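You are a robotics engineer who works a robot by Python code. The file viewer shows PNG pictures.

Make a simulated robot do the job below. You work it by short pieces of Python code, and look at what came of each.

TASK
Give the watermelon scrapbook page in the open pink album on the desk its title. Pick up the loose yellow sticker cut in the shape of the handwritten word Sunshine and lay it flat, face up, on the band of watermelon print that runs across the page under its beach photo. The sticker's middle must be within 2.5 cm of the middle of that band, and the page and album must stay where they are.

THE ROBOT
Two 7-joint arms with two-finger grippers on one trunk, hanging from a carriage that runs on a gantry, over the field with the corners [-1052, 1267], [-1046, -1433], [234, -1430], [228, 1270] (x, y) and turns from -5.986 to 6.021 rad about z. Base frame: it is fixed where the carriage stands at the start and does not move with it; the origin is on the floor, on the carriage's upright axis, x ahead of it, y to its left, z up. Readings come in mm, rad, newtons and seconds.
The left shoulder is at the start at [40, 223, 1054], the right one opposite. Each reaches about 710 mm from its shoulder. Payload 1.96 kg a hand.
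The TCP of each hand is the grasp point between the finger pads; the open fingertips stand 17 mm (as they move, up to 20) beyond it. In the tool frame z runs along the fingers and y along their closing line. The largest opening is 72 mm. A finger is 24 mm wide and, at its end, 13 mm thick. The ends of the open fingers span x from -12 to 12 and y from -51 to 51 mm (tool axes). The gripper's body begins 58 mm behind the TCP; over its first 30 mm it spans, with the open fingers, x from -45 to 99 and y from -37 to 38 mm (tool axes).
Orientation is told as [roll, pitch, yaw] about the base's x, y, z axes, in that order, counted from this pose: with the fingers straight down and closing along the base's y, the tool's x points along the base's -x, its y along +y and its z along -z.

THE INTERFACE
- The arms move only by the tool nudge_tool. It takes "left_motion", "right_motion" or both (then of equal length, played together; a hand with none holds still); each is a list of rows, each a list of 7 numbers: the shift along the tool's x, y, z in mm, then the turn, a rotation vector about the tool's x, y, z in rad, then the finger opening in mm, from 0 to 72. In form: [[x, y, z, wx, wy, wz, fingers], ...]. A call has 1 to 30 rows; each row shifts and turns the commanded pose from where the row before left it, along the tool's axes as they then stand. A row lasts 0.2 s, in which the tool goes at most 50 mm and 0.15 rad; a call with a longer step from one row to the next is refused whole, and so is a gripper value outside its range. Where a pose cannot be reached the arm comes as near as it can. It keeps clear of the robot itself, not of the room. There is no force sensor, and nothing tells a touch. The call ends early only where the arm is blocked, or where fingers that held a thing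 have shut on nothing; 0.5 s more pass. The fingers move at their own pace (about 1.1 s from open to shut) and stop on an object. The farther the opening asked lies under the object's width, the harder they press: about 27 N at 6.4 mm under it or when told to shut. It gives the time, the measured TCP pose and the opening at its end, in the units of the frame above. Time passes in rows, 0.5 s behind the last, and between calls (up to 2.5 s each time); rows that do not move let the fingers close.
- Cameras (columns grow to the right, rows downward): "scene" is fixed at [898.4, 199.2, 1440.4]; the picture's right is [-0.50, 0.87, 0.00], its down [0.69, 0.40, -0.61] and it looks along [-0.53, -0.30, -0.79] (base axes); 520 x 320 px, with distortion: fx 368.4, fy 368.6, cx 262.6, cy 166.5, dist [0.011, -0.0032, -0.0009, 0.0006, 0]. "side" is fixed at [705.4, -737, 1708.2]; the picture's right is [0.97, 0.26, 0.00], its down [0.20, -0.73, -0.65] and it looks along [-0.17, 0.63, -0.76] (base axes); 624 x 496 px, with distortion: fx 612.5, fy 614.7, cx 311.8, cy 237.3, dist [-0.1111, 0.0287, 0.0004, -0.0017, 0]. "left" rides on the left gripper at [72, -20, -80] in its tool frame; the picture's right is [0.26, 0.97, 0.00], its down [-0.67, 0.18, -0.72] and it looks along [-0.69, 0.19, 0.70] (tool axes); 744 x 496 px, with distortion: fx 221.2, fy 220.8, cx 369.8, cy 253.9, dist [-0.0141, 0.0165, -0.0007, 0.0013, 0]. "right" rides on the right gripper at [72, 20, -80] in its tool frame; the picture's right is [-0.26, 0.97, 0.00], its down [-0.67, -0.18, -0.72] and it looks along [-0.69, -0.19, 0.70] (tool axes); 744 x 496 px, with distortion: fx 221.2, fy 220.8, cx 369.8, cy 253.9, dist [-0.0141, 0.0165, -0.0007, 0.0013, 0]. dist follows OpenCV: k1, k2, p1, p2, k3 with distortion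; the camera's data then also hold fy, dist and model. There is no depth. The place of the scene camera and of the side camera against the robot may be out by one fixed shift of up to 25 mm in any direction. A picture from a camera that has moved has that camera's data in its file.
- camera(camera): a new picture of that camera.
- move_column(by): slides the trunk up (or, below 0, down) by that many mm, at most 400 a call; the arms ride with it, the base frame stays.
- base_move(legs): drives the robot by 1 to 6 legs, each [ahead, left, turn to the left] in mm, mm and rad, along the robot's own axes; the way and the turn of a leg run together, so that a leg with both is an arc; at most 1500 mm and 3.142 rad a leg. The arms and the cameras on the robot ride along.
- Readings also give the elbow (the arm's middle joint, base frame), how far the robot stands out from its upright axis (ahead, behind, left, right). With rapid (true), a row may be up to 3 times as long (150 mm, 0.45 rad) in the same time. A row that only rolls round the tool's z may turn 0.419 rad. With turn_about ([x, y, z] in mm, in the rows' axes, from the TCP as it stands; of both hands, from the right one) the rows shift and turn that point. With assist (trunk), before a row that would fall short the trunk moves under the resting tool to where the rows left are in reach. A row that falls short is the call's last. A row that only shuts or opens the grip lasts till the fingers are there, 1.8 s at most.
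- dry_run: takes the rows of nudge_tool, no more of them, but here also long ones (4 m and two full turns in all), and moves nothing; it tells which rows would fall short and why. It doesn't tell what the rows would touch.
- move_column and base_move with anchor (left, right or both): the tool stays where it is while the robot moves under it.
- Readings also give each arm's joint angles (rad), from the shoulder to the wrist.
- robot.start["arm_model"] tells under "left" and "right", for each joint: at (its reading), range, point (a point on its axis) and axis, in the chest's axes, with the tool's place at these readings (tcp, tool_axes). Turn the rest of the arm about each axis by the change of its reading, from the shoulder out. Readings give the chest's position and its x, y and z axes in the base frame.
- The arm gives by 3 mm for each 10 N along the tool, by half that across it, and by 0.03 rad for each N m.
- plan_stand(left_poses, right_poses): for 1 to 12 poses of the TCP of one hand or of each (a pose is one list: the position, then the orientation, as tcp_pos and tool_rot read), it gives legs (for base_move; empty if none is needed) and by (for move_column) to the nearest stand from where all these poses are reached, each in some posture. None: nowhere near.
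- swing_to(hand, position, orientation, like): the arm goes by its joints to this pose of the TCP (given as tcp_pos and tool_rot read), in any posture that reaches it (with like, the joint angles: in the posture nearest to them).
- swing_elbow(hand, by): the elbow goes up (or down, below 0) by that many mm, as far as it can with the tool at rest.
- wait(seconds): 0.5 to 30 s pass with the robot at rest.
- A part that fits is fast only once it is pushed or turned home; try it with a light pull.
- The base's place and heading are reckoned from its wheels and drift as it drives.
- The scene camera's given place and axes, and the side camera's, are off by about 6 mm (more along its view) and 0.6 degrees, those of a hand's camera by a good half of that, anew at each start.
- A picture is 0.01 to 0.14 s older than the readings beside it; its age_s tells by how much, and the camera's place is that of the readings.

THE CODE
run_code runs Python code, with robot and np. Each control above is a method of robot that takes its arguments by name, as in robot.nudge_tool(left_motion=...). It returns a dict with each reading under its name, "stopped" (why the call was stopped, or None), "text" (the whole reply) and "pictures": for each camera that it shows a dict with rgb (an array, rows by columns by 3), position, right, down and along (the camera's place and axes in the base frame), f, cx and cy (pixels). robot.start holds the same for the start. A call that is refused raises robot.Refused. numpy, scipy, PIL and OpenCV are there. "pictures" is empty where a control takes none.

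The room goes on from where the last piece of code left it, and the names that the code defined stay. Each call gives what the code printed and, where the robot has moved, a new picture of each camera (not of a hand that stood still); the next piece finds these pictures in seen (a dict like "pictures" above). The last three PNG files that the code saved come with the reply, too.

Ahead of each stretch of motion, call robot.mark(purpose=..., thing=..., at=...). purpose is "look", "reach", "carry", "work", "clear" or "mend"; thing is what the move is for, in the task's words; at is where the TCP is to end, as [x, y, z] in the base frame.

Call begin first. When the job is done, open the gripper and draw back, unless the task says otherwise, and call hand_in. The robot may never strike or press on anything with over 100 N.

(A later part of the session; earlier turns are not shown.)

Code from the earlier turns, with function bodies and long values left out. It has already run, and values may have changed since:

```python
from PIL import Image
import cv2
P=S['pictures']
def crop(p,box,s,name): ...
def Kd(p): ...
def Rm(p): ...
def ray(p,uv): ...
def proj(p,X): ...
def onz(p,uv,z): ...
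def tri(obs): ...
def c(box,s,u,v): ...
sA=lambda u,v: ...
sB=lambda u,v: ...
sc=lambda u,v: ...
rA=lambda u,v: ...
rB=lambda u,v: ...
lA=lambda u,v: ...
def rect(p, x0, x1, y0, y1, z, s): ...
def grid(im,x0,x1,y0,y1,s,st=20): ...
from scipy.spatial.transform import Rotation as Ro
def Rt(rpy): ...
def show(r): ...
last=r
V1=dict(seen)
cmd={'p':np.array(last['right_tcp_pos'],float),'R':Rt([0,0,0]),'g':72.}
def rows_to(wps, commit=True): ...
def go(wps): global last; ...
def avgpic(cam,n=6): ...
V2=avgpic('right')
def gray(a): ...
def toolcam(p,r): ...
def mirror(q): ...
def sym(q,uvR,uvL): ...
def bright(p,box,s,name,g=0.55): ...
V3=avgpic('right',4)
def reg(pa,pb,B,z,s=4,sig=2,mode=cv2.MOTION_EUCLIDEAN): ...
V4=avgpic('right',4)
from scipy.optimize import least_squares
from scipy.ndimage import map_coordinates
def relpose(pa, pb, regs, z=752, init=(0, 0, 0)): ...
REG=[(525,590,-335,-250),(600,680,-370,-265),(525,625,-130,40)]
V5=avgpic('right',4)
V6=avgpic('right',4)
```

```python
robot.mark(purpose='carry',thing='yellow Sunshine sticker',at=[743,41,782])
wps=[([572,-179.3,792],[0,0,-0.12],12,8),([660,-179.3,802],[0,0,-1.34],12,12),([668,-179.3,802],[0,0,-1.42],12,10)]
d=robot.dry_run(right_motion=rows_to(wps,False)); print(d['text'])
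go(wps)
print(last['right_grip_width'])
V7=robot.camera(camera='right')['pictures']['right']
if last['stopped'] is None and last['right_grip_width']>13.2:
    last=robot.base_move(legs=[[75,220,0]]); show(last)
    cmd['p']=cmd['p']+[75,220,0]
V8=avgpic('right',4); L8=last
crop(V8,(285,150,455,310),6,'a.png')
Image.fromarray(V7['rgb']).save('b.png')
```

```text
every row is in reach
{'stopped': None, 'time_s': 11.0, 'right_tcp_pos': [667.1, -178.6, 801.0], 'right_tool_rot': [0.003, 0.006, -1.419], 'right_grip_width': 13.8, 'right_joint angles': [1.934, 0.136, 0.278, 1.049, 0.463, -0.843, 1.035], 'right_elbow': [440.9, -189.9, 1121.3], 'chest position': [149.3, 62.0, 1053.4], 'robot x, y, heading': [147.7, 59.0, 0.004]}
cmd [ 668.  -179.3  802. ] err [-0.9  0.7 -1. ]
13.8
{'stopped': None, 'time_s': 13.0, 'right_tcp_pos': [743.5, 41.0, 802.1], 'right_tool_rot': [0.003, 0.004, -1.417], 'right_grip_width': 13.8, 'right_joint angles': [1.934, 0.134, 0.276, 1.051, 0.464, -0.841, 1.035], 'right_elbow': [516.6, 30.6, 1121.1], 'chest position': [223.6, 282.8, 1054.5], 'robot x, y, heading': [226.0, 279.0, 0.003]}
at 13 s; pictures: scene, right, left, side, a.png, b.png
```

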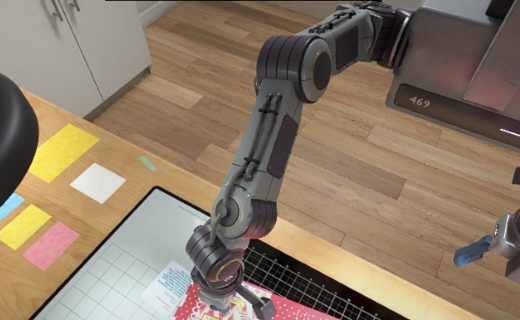

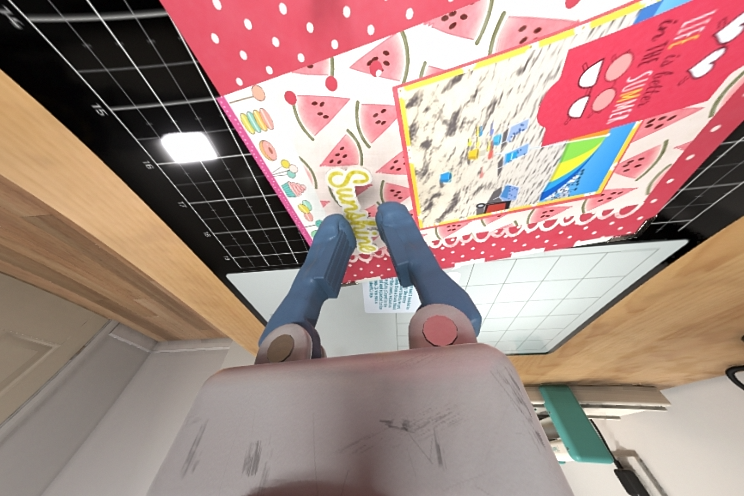

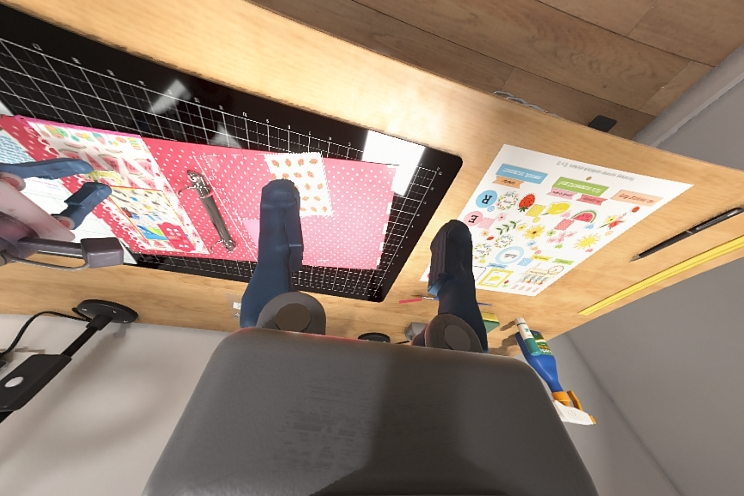

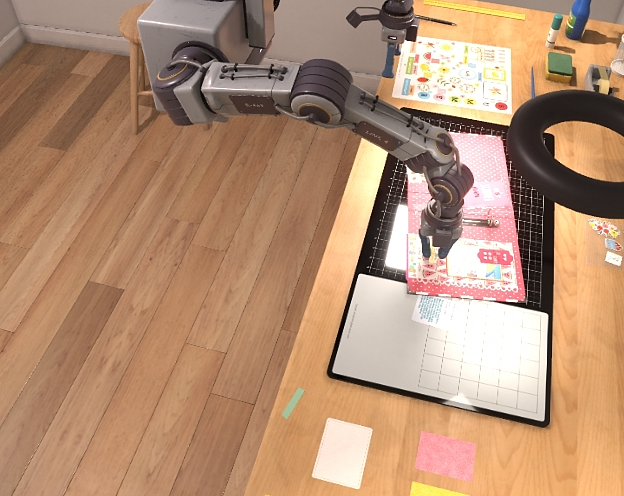

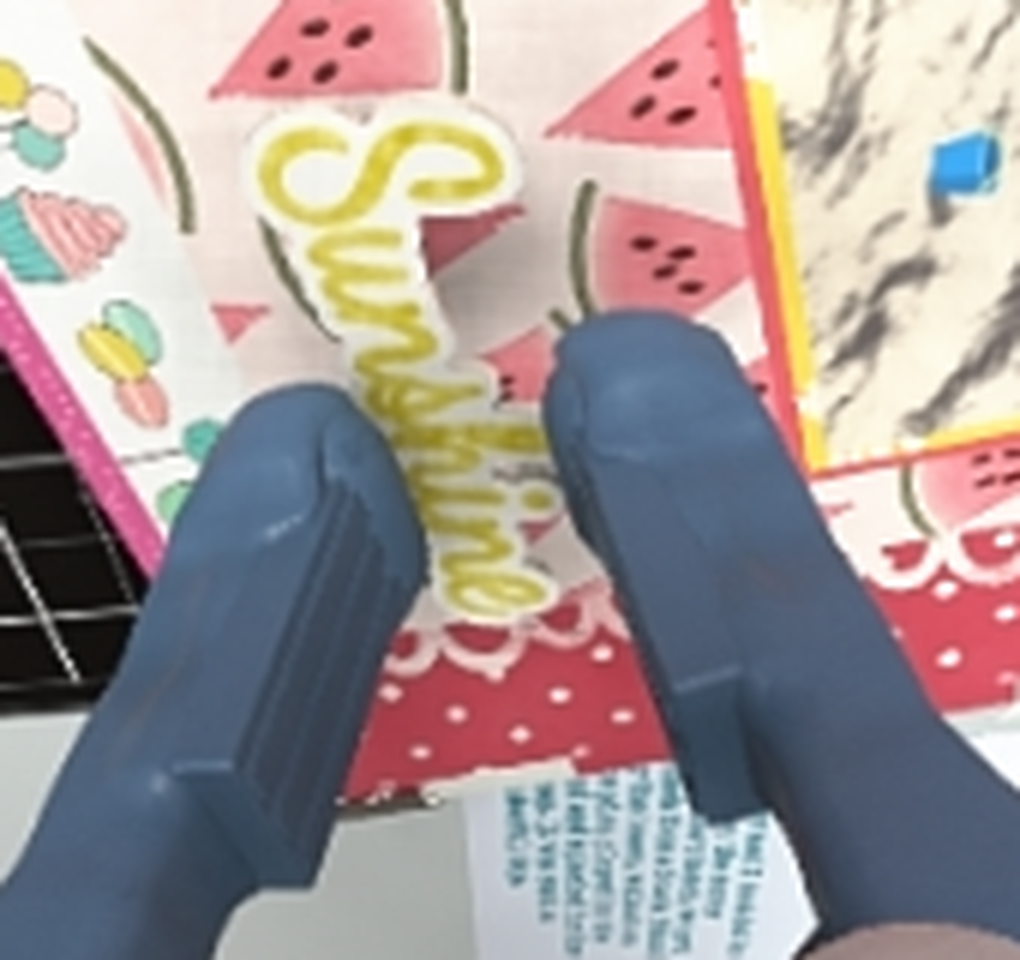

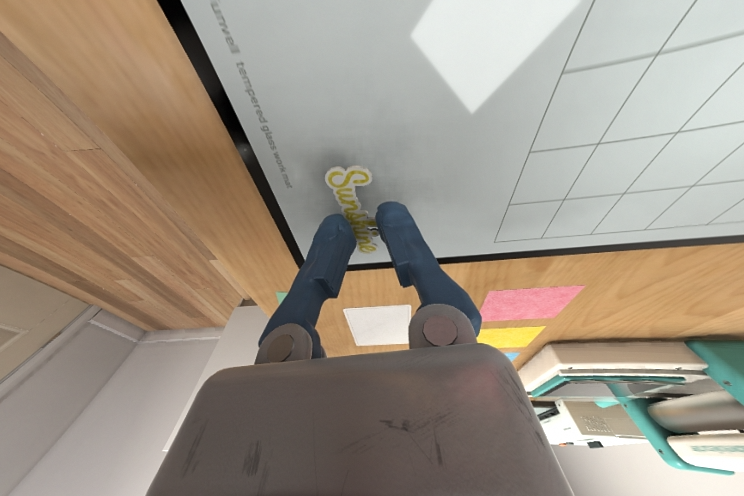

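```python
B=(670,830,-50,130)
Image.fromarray(np.hstack([grid(rect(p,*B,763,4),*B,4,10*2) for p in(V8,V1['right'])])).save('a.png')
Image.fromarray(np.hstack([grid(rect(p,*B,763,4),*B,4,10*2) for p in(V2,V4)])).save('b.png')
def reg2(pa,pb,B,z,s=3,sig=3,mode=cv2.MOTION_AFFINE):
    f=lambda p:cv2.cvtColor(rect(p,*B,z,s),cv2.COLOR_RGB2LAB)[...,1].astype(np.float32)
    a=f(pa);b=f(pb);W=np.eye(2,3,dtype=np.float32)
    cc,W=cv2.findTransformECC(cv2.GaussianBlur(a,(0,0),sig*3),cv2.GaussianBlur(b,(0,0),sig*3),W,cv2.MOTION_TRANSLATION,(3,200,1e-6))
    cc,W=cv2.findTransformECC(cv2.GaussianBlur(a,(0,0),sig),cv2.GaussianBlur(b,(0,0),sig),W,mode,(3,200,1e-6))
    m=np.array([b.shape[1]/2,b.shape[0]/2,1]); d=(W@m-m[:2])/s
    return round(cc,2),(-d[::-1]).round(2),np.diag(W).round(3)
for z in (758,760,762,764):
    o=[]
    for pa,pb,B in((V1['right'],V2,(680,780,-30,110)),(V2,V4,(680,780,-30,110)),(V2,V8,(680,780,62,115))):
        try:o.append(reg2(pa,pb,B,z))
        except Exception as e:o.append(None)
    print(z,o)
print(V8['position'])
zs=V8['position'][2]-(849.8-752.5)
for uv in ((310,105),(505,628),(525,165),(240,170)): print(onz(V8,c((285,150),6,*uv),zs).round(1))
```

```text
758 [(0.97, array([5.84, 5.09]), array([1.024, 1.039], dtype=float32)), (0.94, array([4.51, 2.85]), array([1.02 , 1.029], dtype=float32)), None]
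760 [(0.97, array([4.06, 3.54]), array([1.016, 1.031], dtype=float32)), (0.93, array([2.53, 1.19]), array([1.012, 1.02 ], dtype=float32)), (0.7, array([-8.48, -3.4 ]), array([1.   , 0.976], dtype=float32))]
762 [(0.95, array([2.28, 1.98]), array([1.008, 1.022], dtype=float32)), (0.91, array([ 0.5 , -0.55]), array([1.003, 1.009], dtype=float32)), (0.69, array([-4.78,  0.36]), array([0.991, 0.971], dtype=float32))]
764 [(0.94, array([0.46, 0.41]), array([0.999, 1.012], dtype=float32)), (0.88, array([-1.66, -2.42]), array([0.992, 0.998], dtype=float32)), (0.71, array([-1.27,  4.31]), array([0.97 , 0.969], dtype=float32))]
[750.6 114.4 881. ]
[730.9  73.  783.7]
[739.   15.8 783.7]
[746.4  66.5 783.7]
[724.4  68.6 783.7]
at 13 s; pictures: a.png, b.png
```

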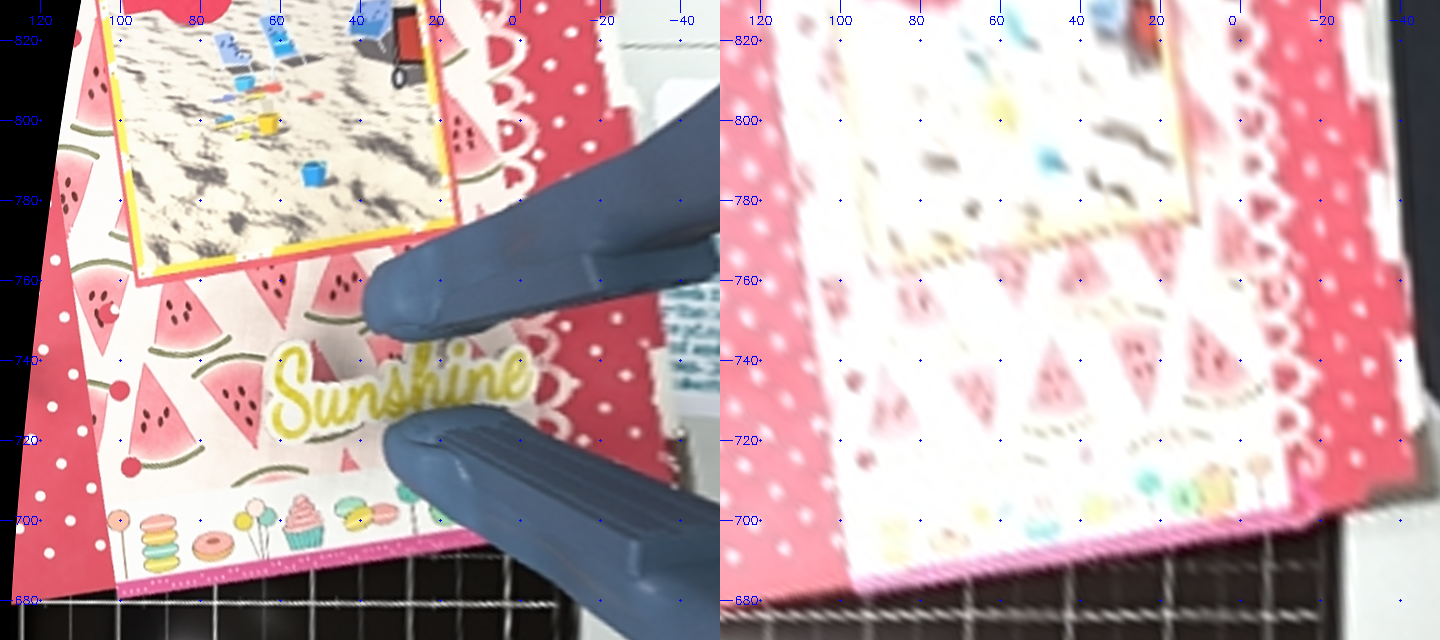

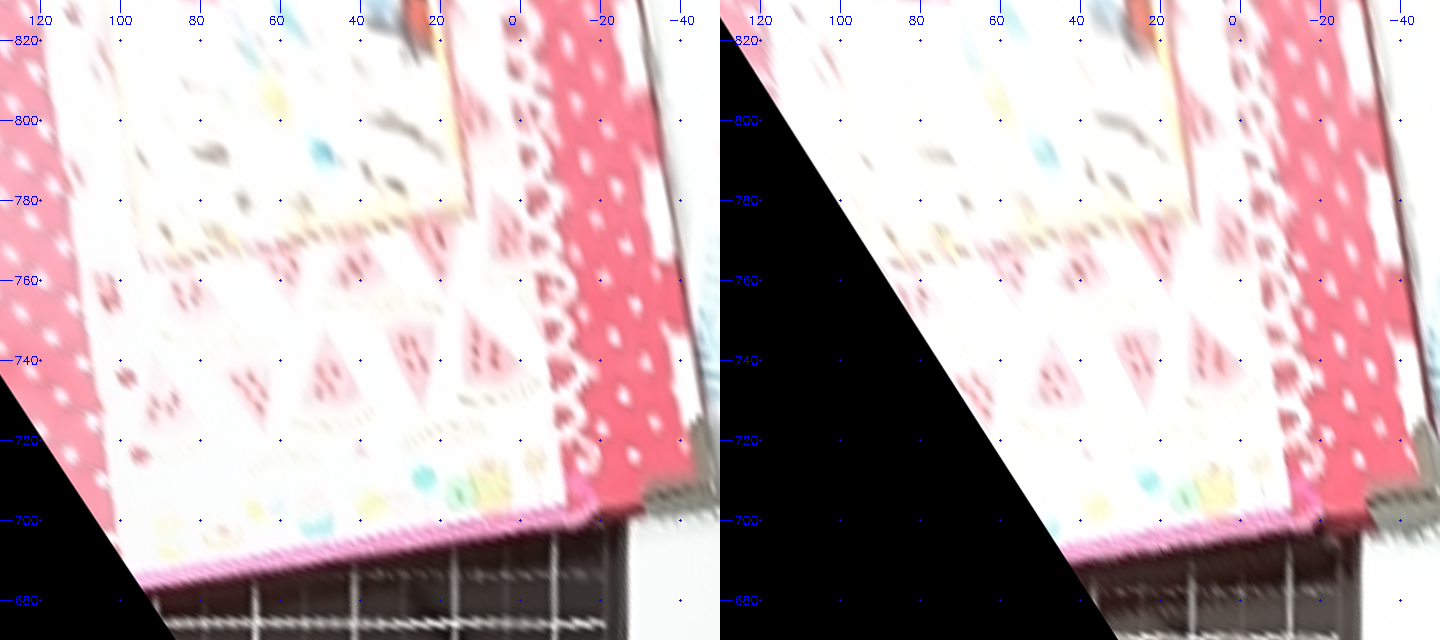

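```python
robot.mark(purpose='carry',thing='yellow Sunshine sticker',at=[741.3,47,780])
go([([741.3,47,786],[0,0,-1.42],12,9),([741.3,47,780],[0,0,-1.42],12,2)])
V9=avgpic('right',4); L9=last
crop(V9,(285,150,455,310),6,'a.png')
print(V9['position'])
REG2=[(690,755,78,105),(775,850,25,95)]
print(relpose(V8,V9,REG2,z=762.5,init=(-1.7,6.3,-21)))
for z in (758,760,762,764): print(z,reg(V8,V9,(785,850,30,90),z,mode=cv2.MOTION_AFFINE))
Lf=avgpic('left',3); crop(Lf,(40,130,160,220),9,'b.png')
```

```text
{'stopped': None, 'time_s': 14.4, 'right_tcp_pos': [740.8, 47.1, 780.6], 'right_tool_rot': [0.002, 0.002, -1.415], 'right_grip_width': 13.8, 'right_joint angles': [1.88, 0.126, 0.288, 1.033, 0.454, -0.805, 1.049], 'right_elbow': [520.2, 34.9, 1107.2], 'chest position': [223.7, 283.2, 1054.5], 'robot x, y, heading': [226.2, 279.5, 0.003]}
cmd [741.3  47.  780. ] err [-0.5  0.1  0.6]
[748.7 120.1 859.2]
[-1.760e+00  6.140e+00 -2.164e+01  3.000e-02  8.000e-02  2.000e-02]
758 (1.0, array([ 0.5 , -1.11]), -0.0)
760 (1.0, array([ 0.21, -0.79]), 0.0)
762 (1.0, array([-0.07, -0.47]), 0.0)
764 (1.0, array([-0.37, -0.12]), 0.0)
at 14 s; pictures: scene, right, side, a.png, b.png
```

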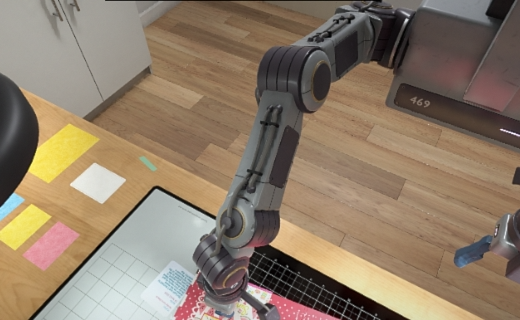

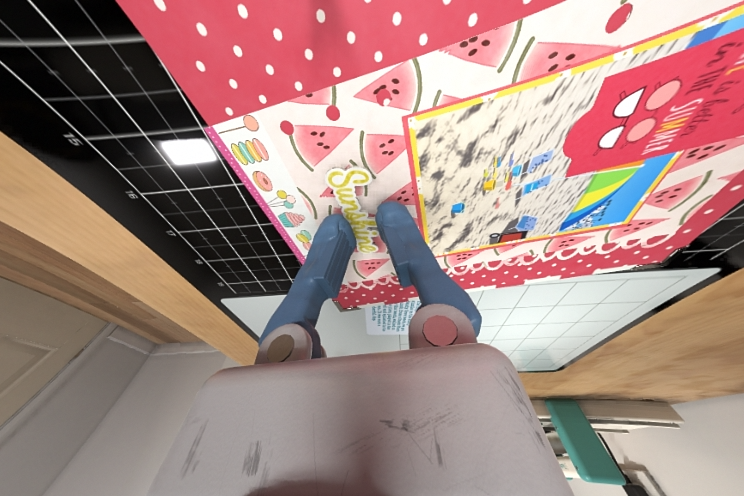

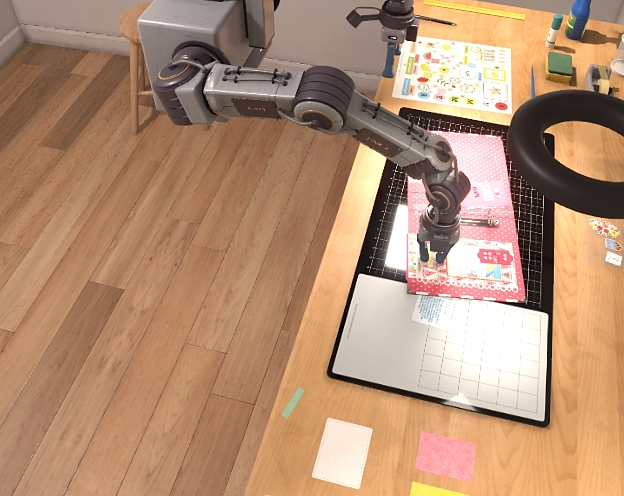

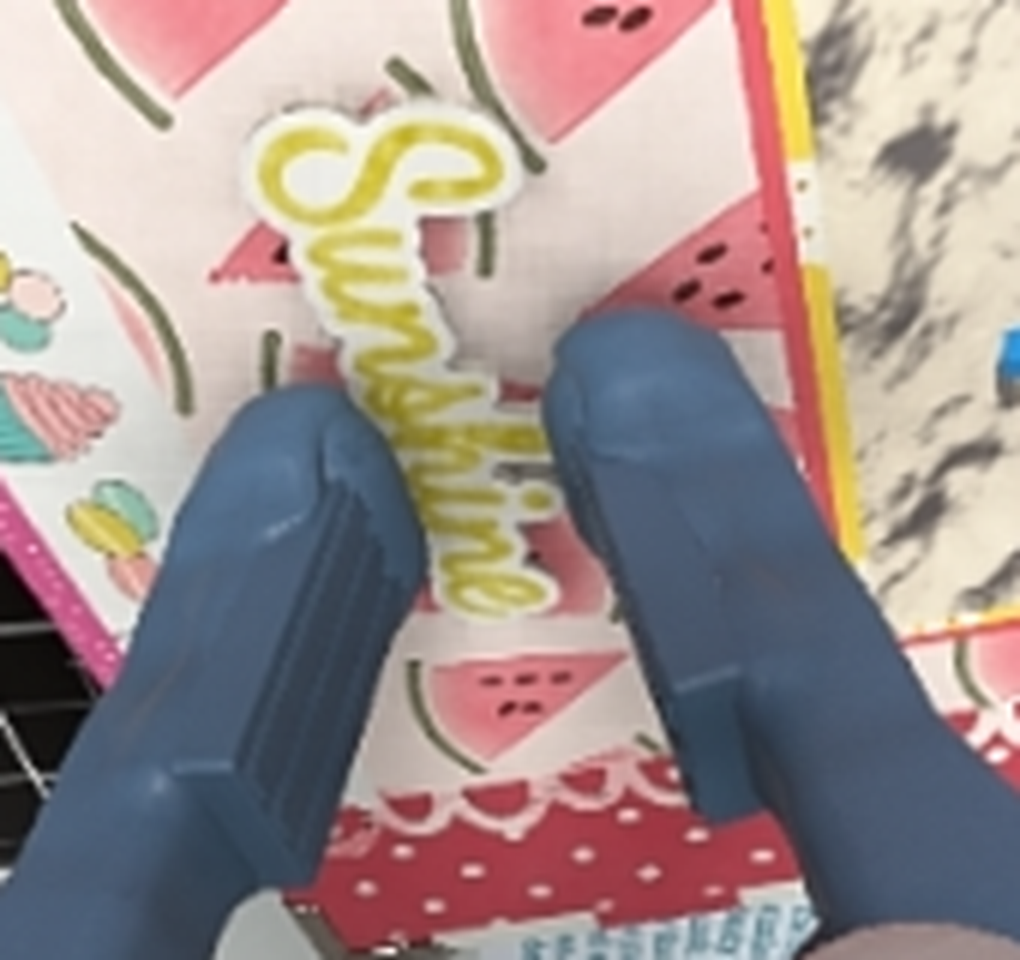

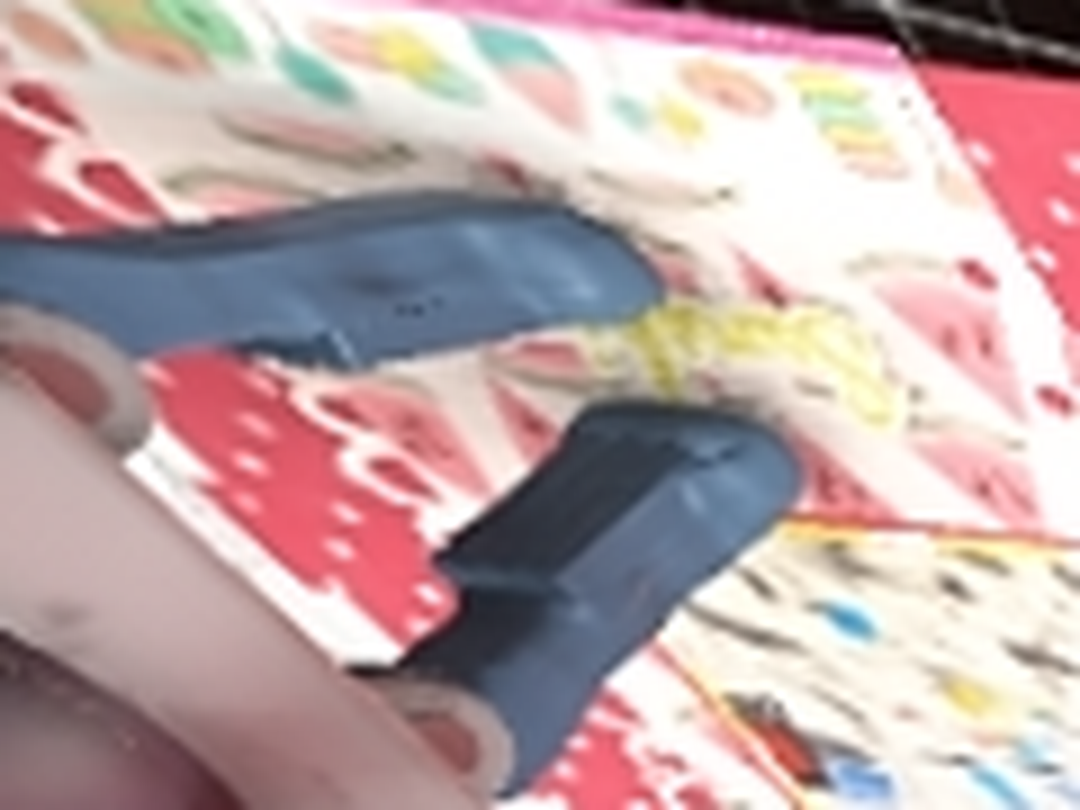

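```python
robot.mark(purpose='clear',thing='yellow Sunshine sticker',at=[670,47,900])
Y=[0,0,-1.42]
wps=[([741.3,47,780],Y,22,9),([741.3,47,800],Y,22,10),([730,47,840],Y,72,25),([670,47,900],Y,72,25)]
d=robot.dry_run(right_motion=rows_to(wps,False)); print(d['text'])
go(wps)
V10=avgpic('right',4); Lf=avgpic('left',3); Sd=avgpic('side',3); Sc=avgpic('scene',3)
B=(670,830,-50,130)
Image.fromarray(np.hstack([grid(rect(p,*B,763,4),*B,4,20) for p in(V10,Lf)])).save('a.png')
crop(np.hstack([P['side']['rgb'][110:340,380:550],Sd['rgb'][110:340,380:550]]),(0,0,340,230),4,'b.png')
```

```text
every row is in reach
{'stopped': None, 'time_s': 17.3, 'right_tcp_pos': [669.0, 45.6, 899.5], 'right_tool_rot': [0.006, 0.001, -1.415], 'right_grip_width': 71.6, 'right_joint angles': [2.405, 0.26, 0.337, 1.607, 0.586, -0.763, 1.075], 'right_elbow': [453.8, 2.8, 1225.6], 'chest position': [223.7, 283.2, 1054.5], 'robot x, y, heading': [226.2, 279.5, 0.003]}
cmd [670.  47. 900.] err [-1.  -1.4 -0.5]
at 17 s; pictures: scene, right, side, a.png, b.png
```

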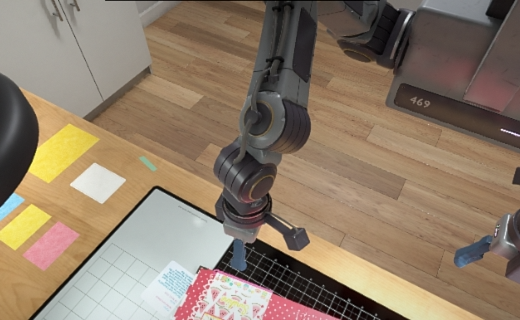

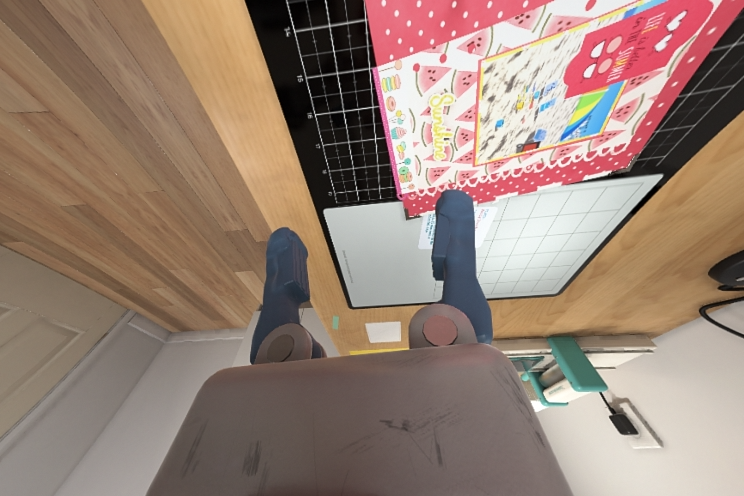

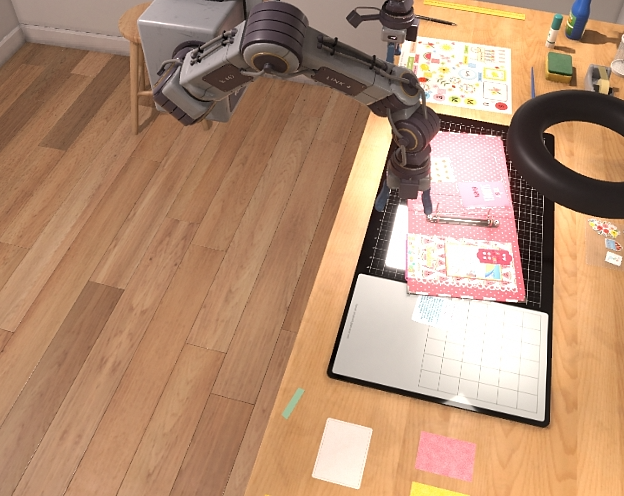

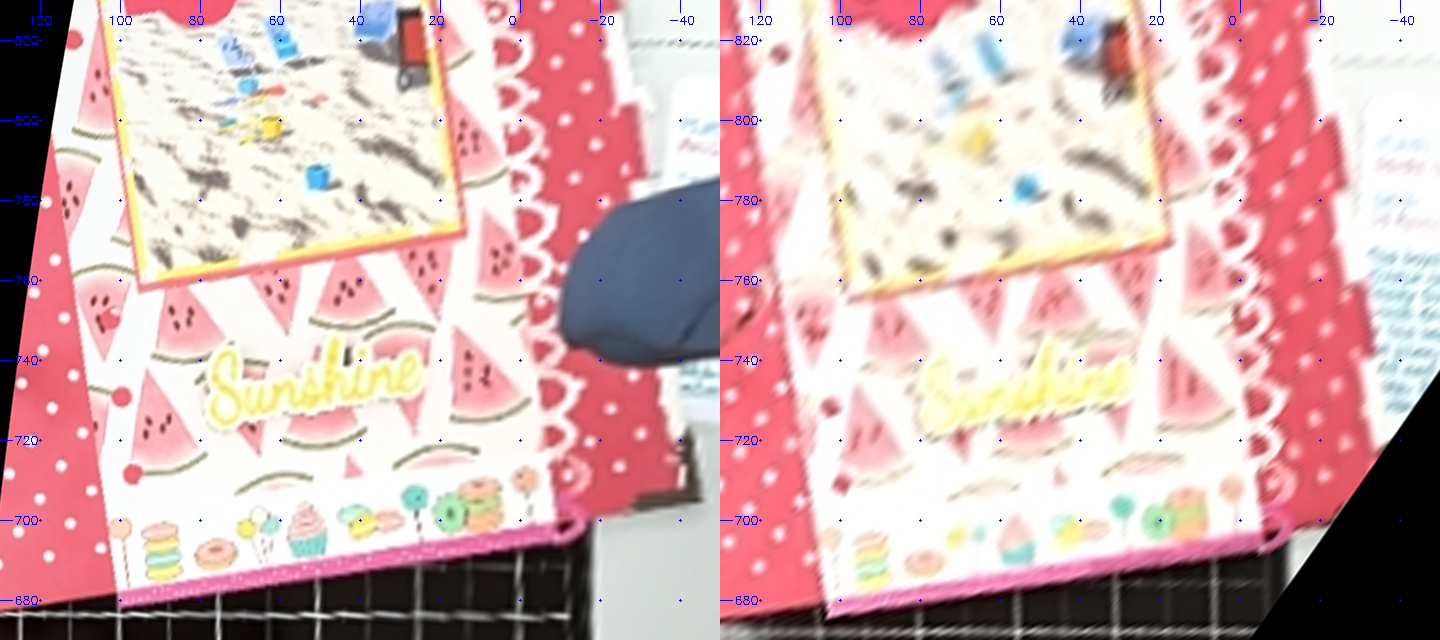

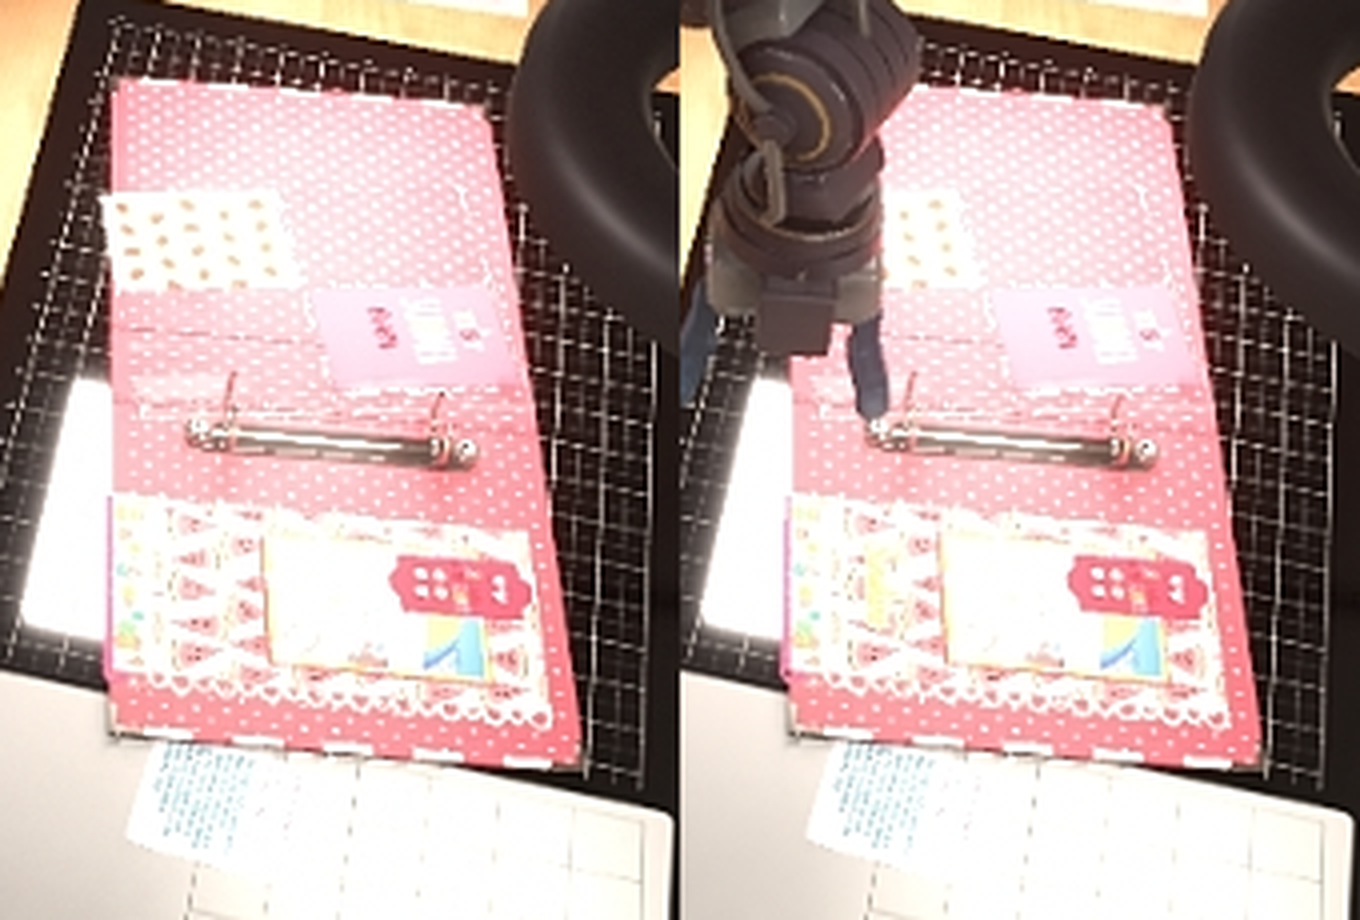

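Request:
hand_in()

```text
Handed in.
```

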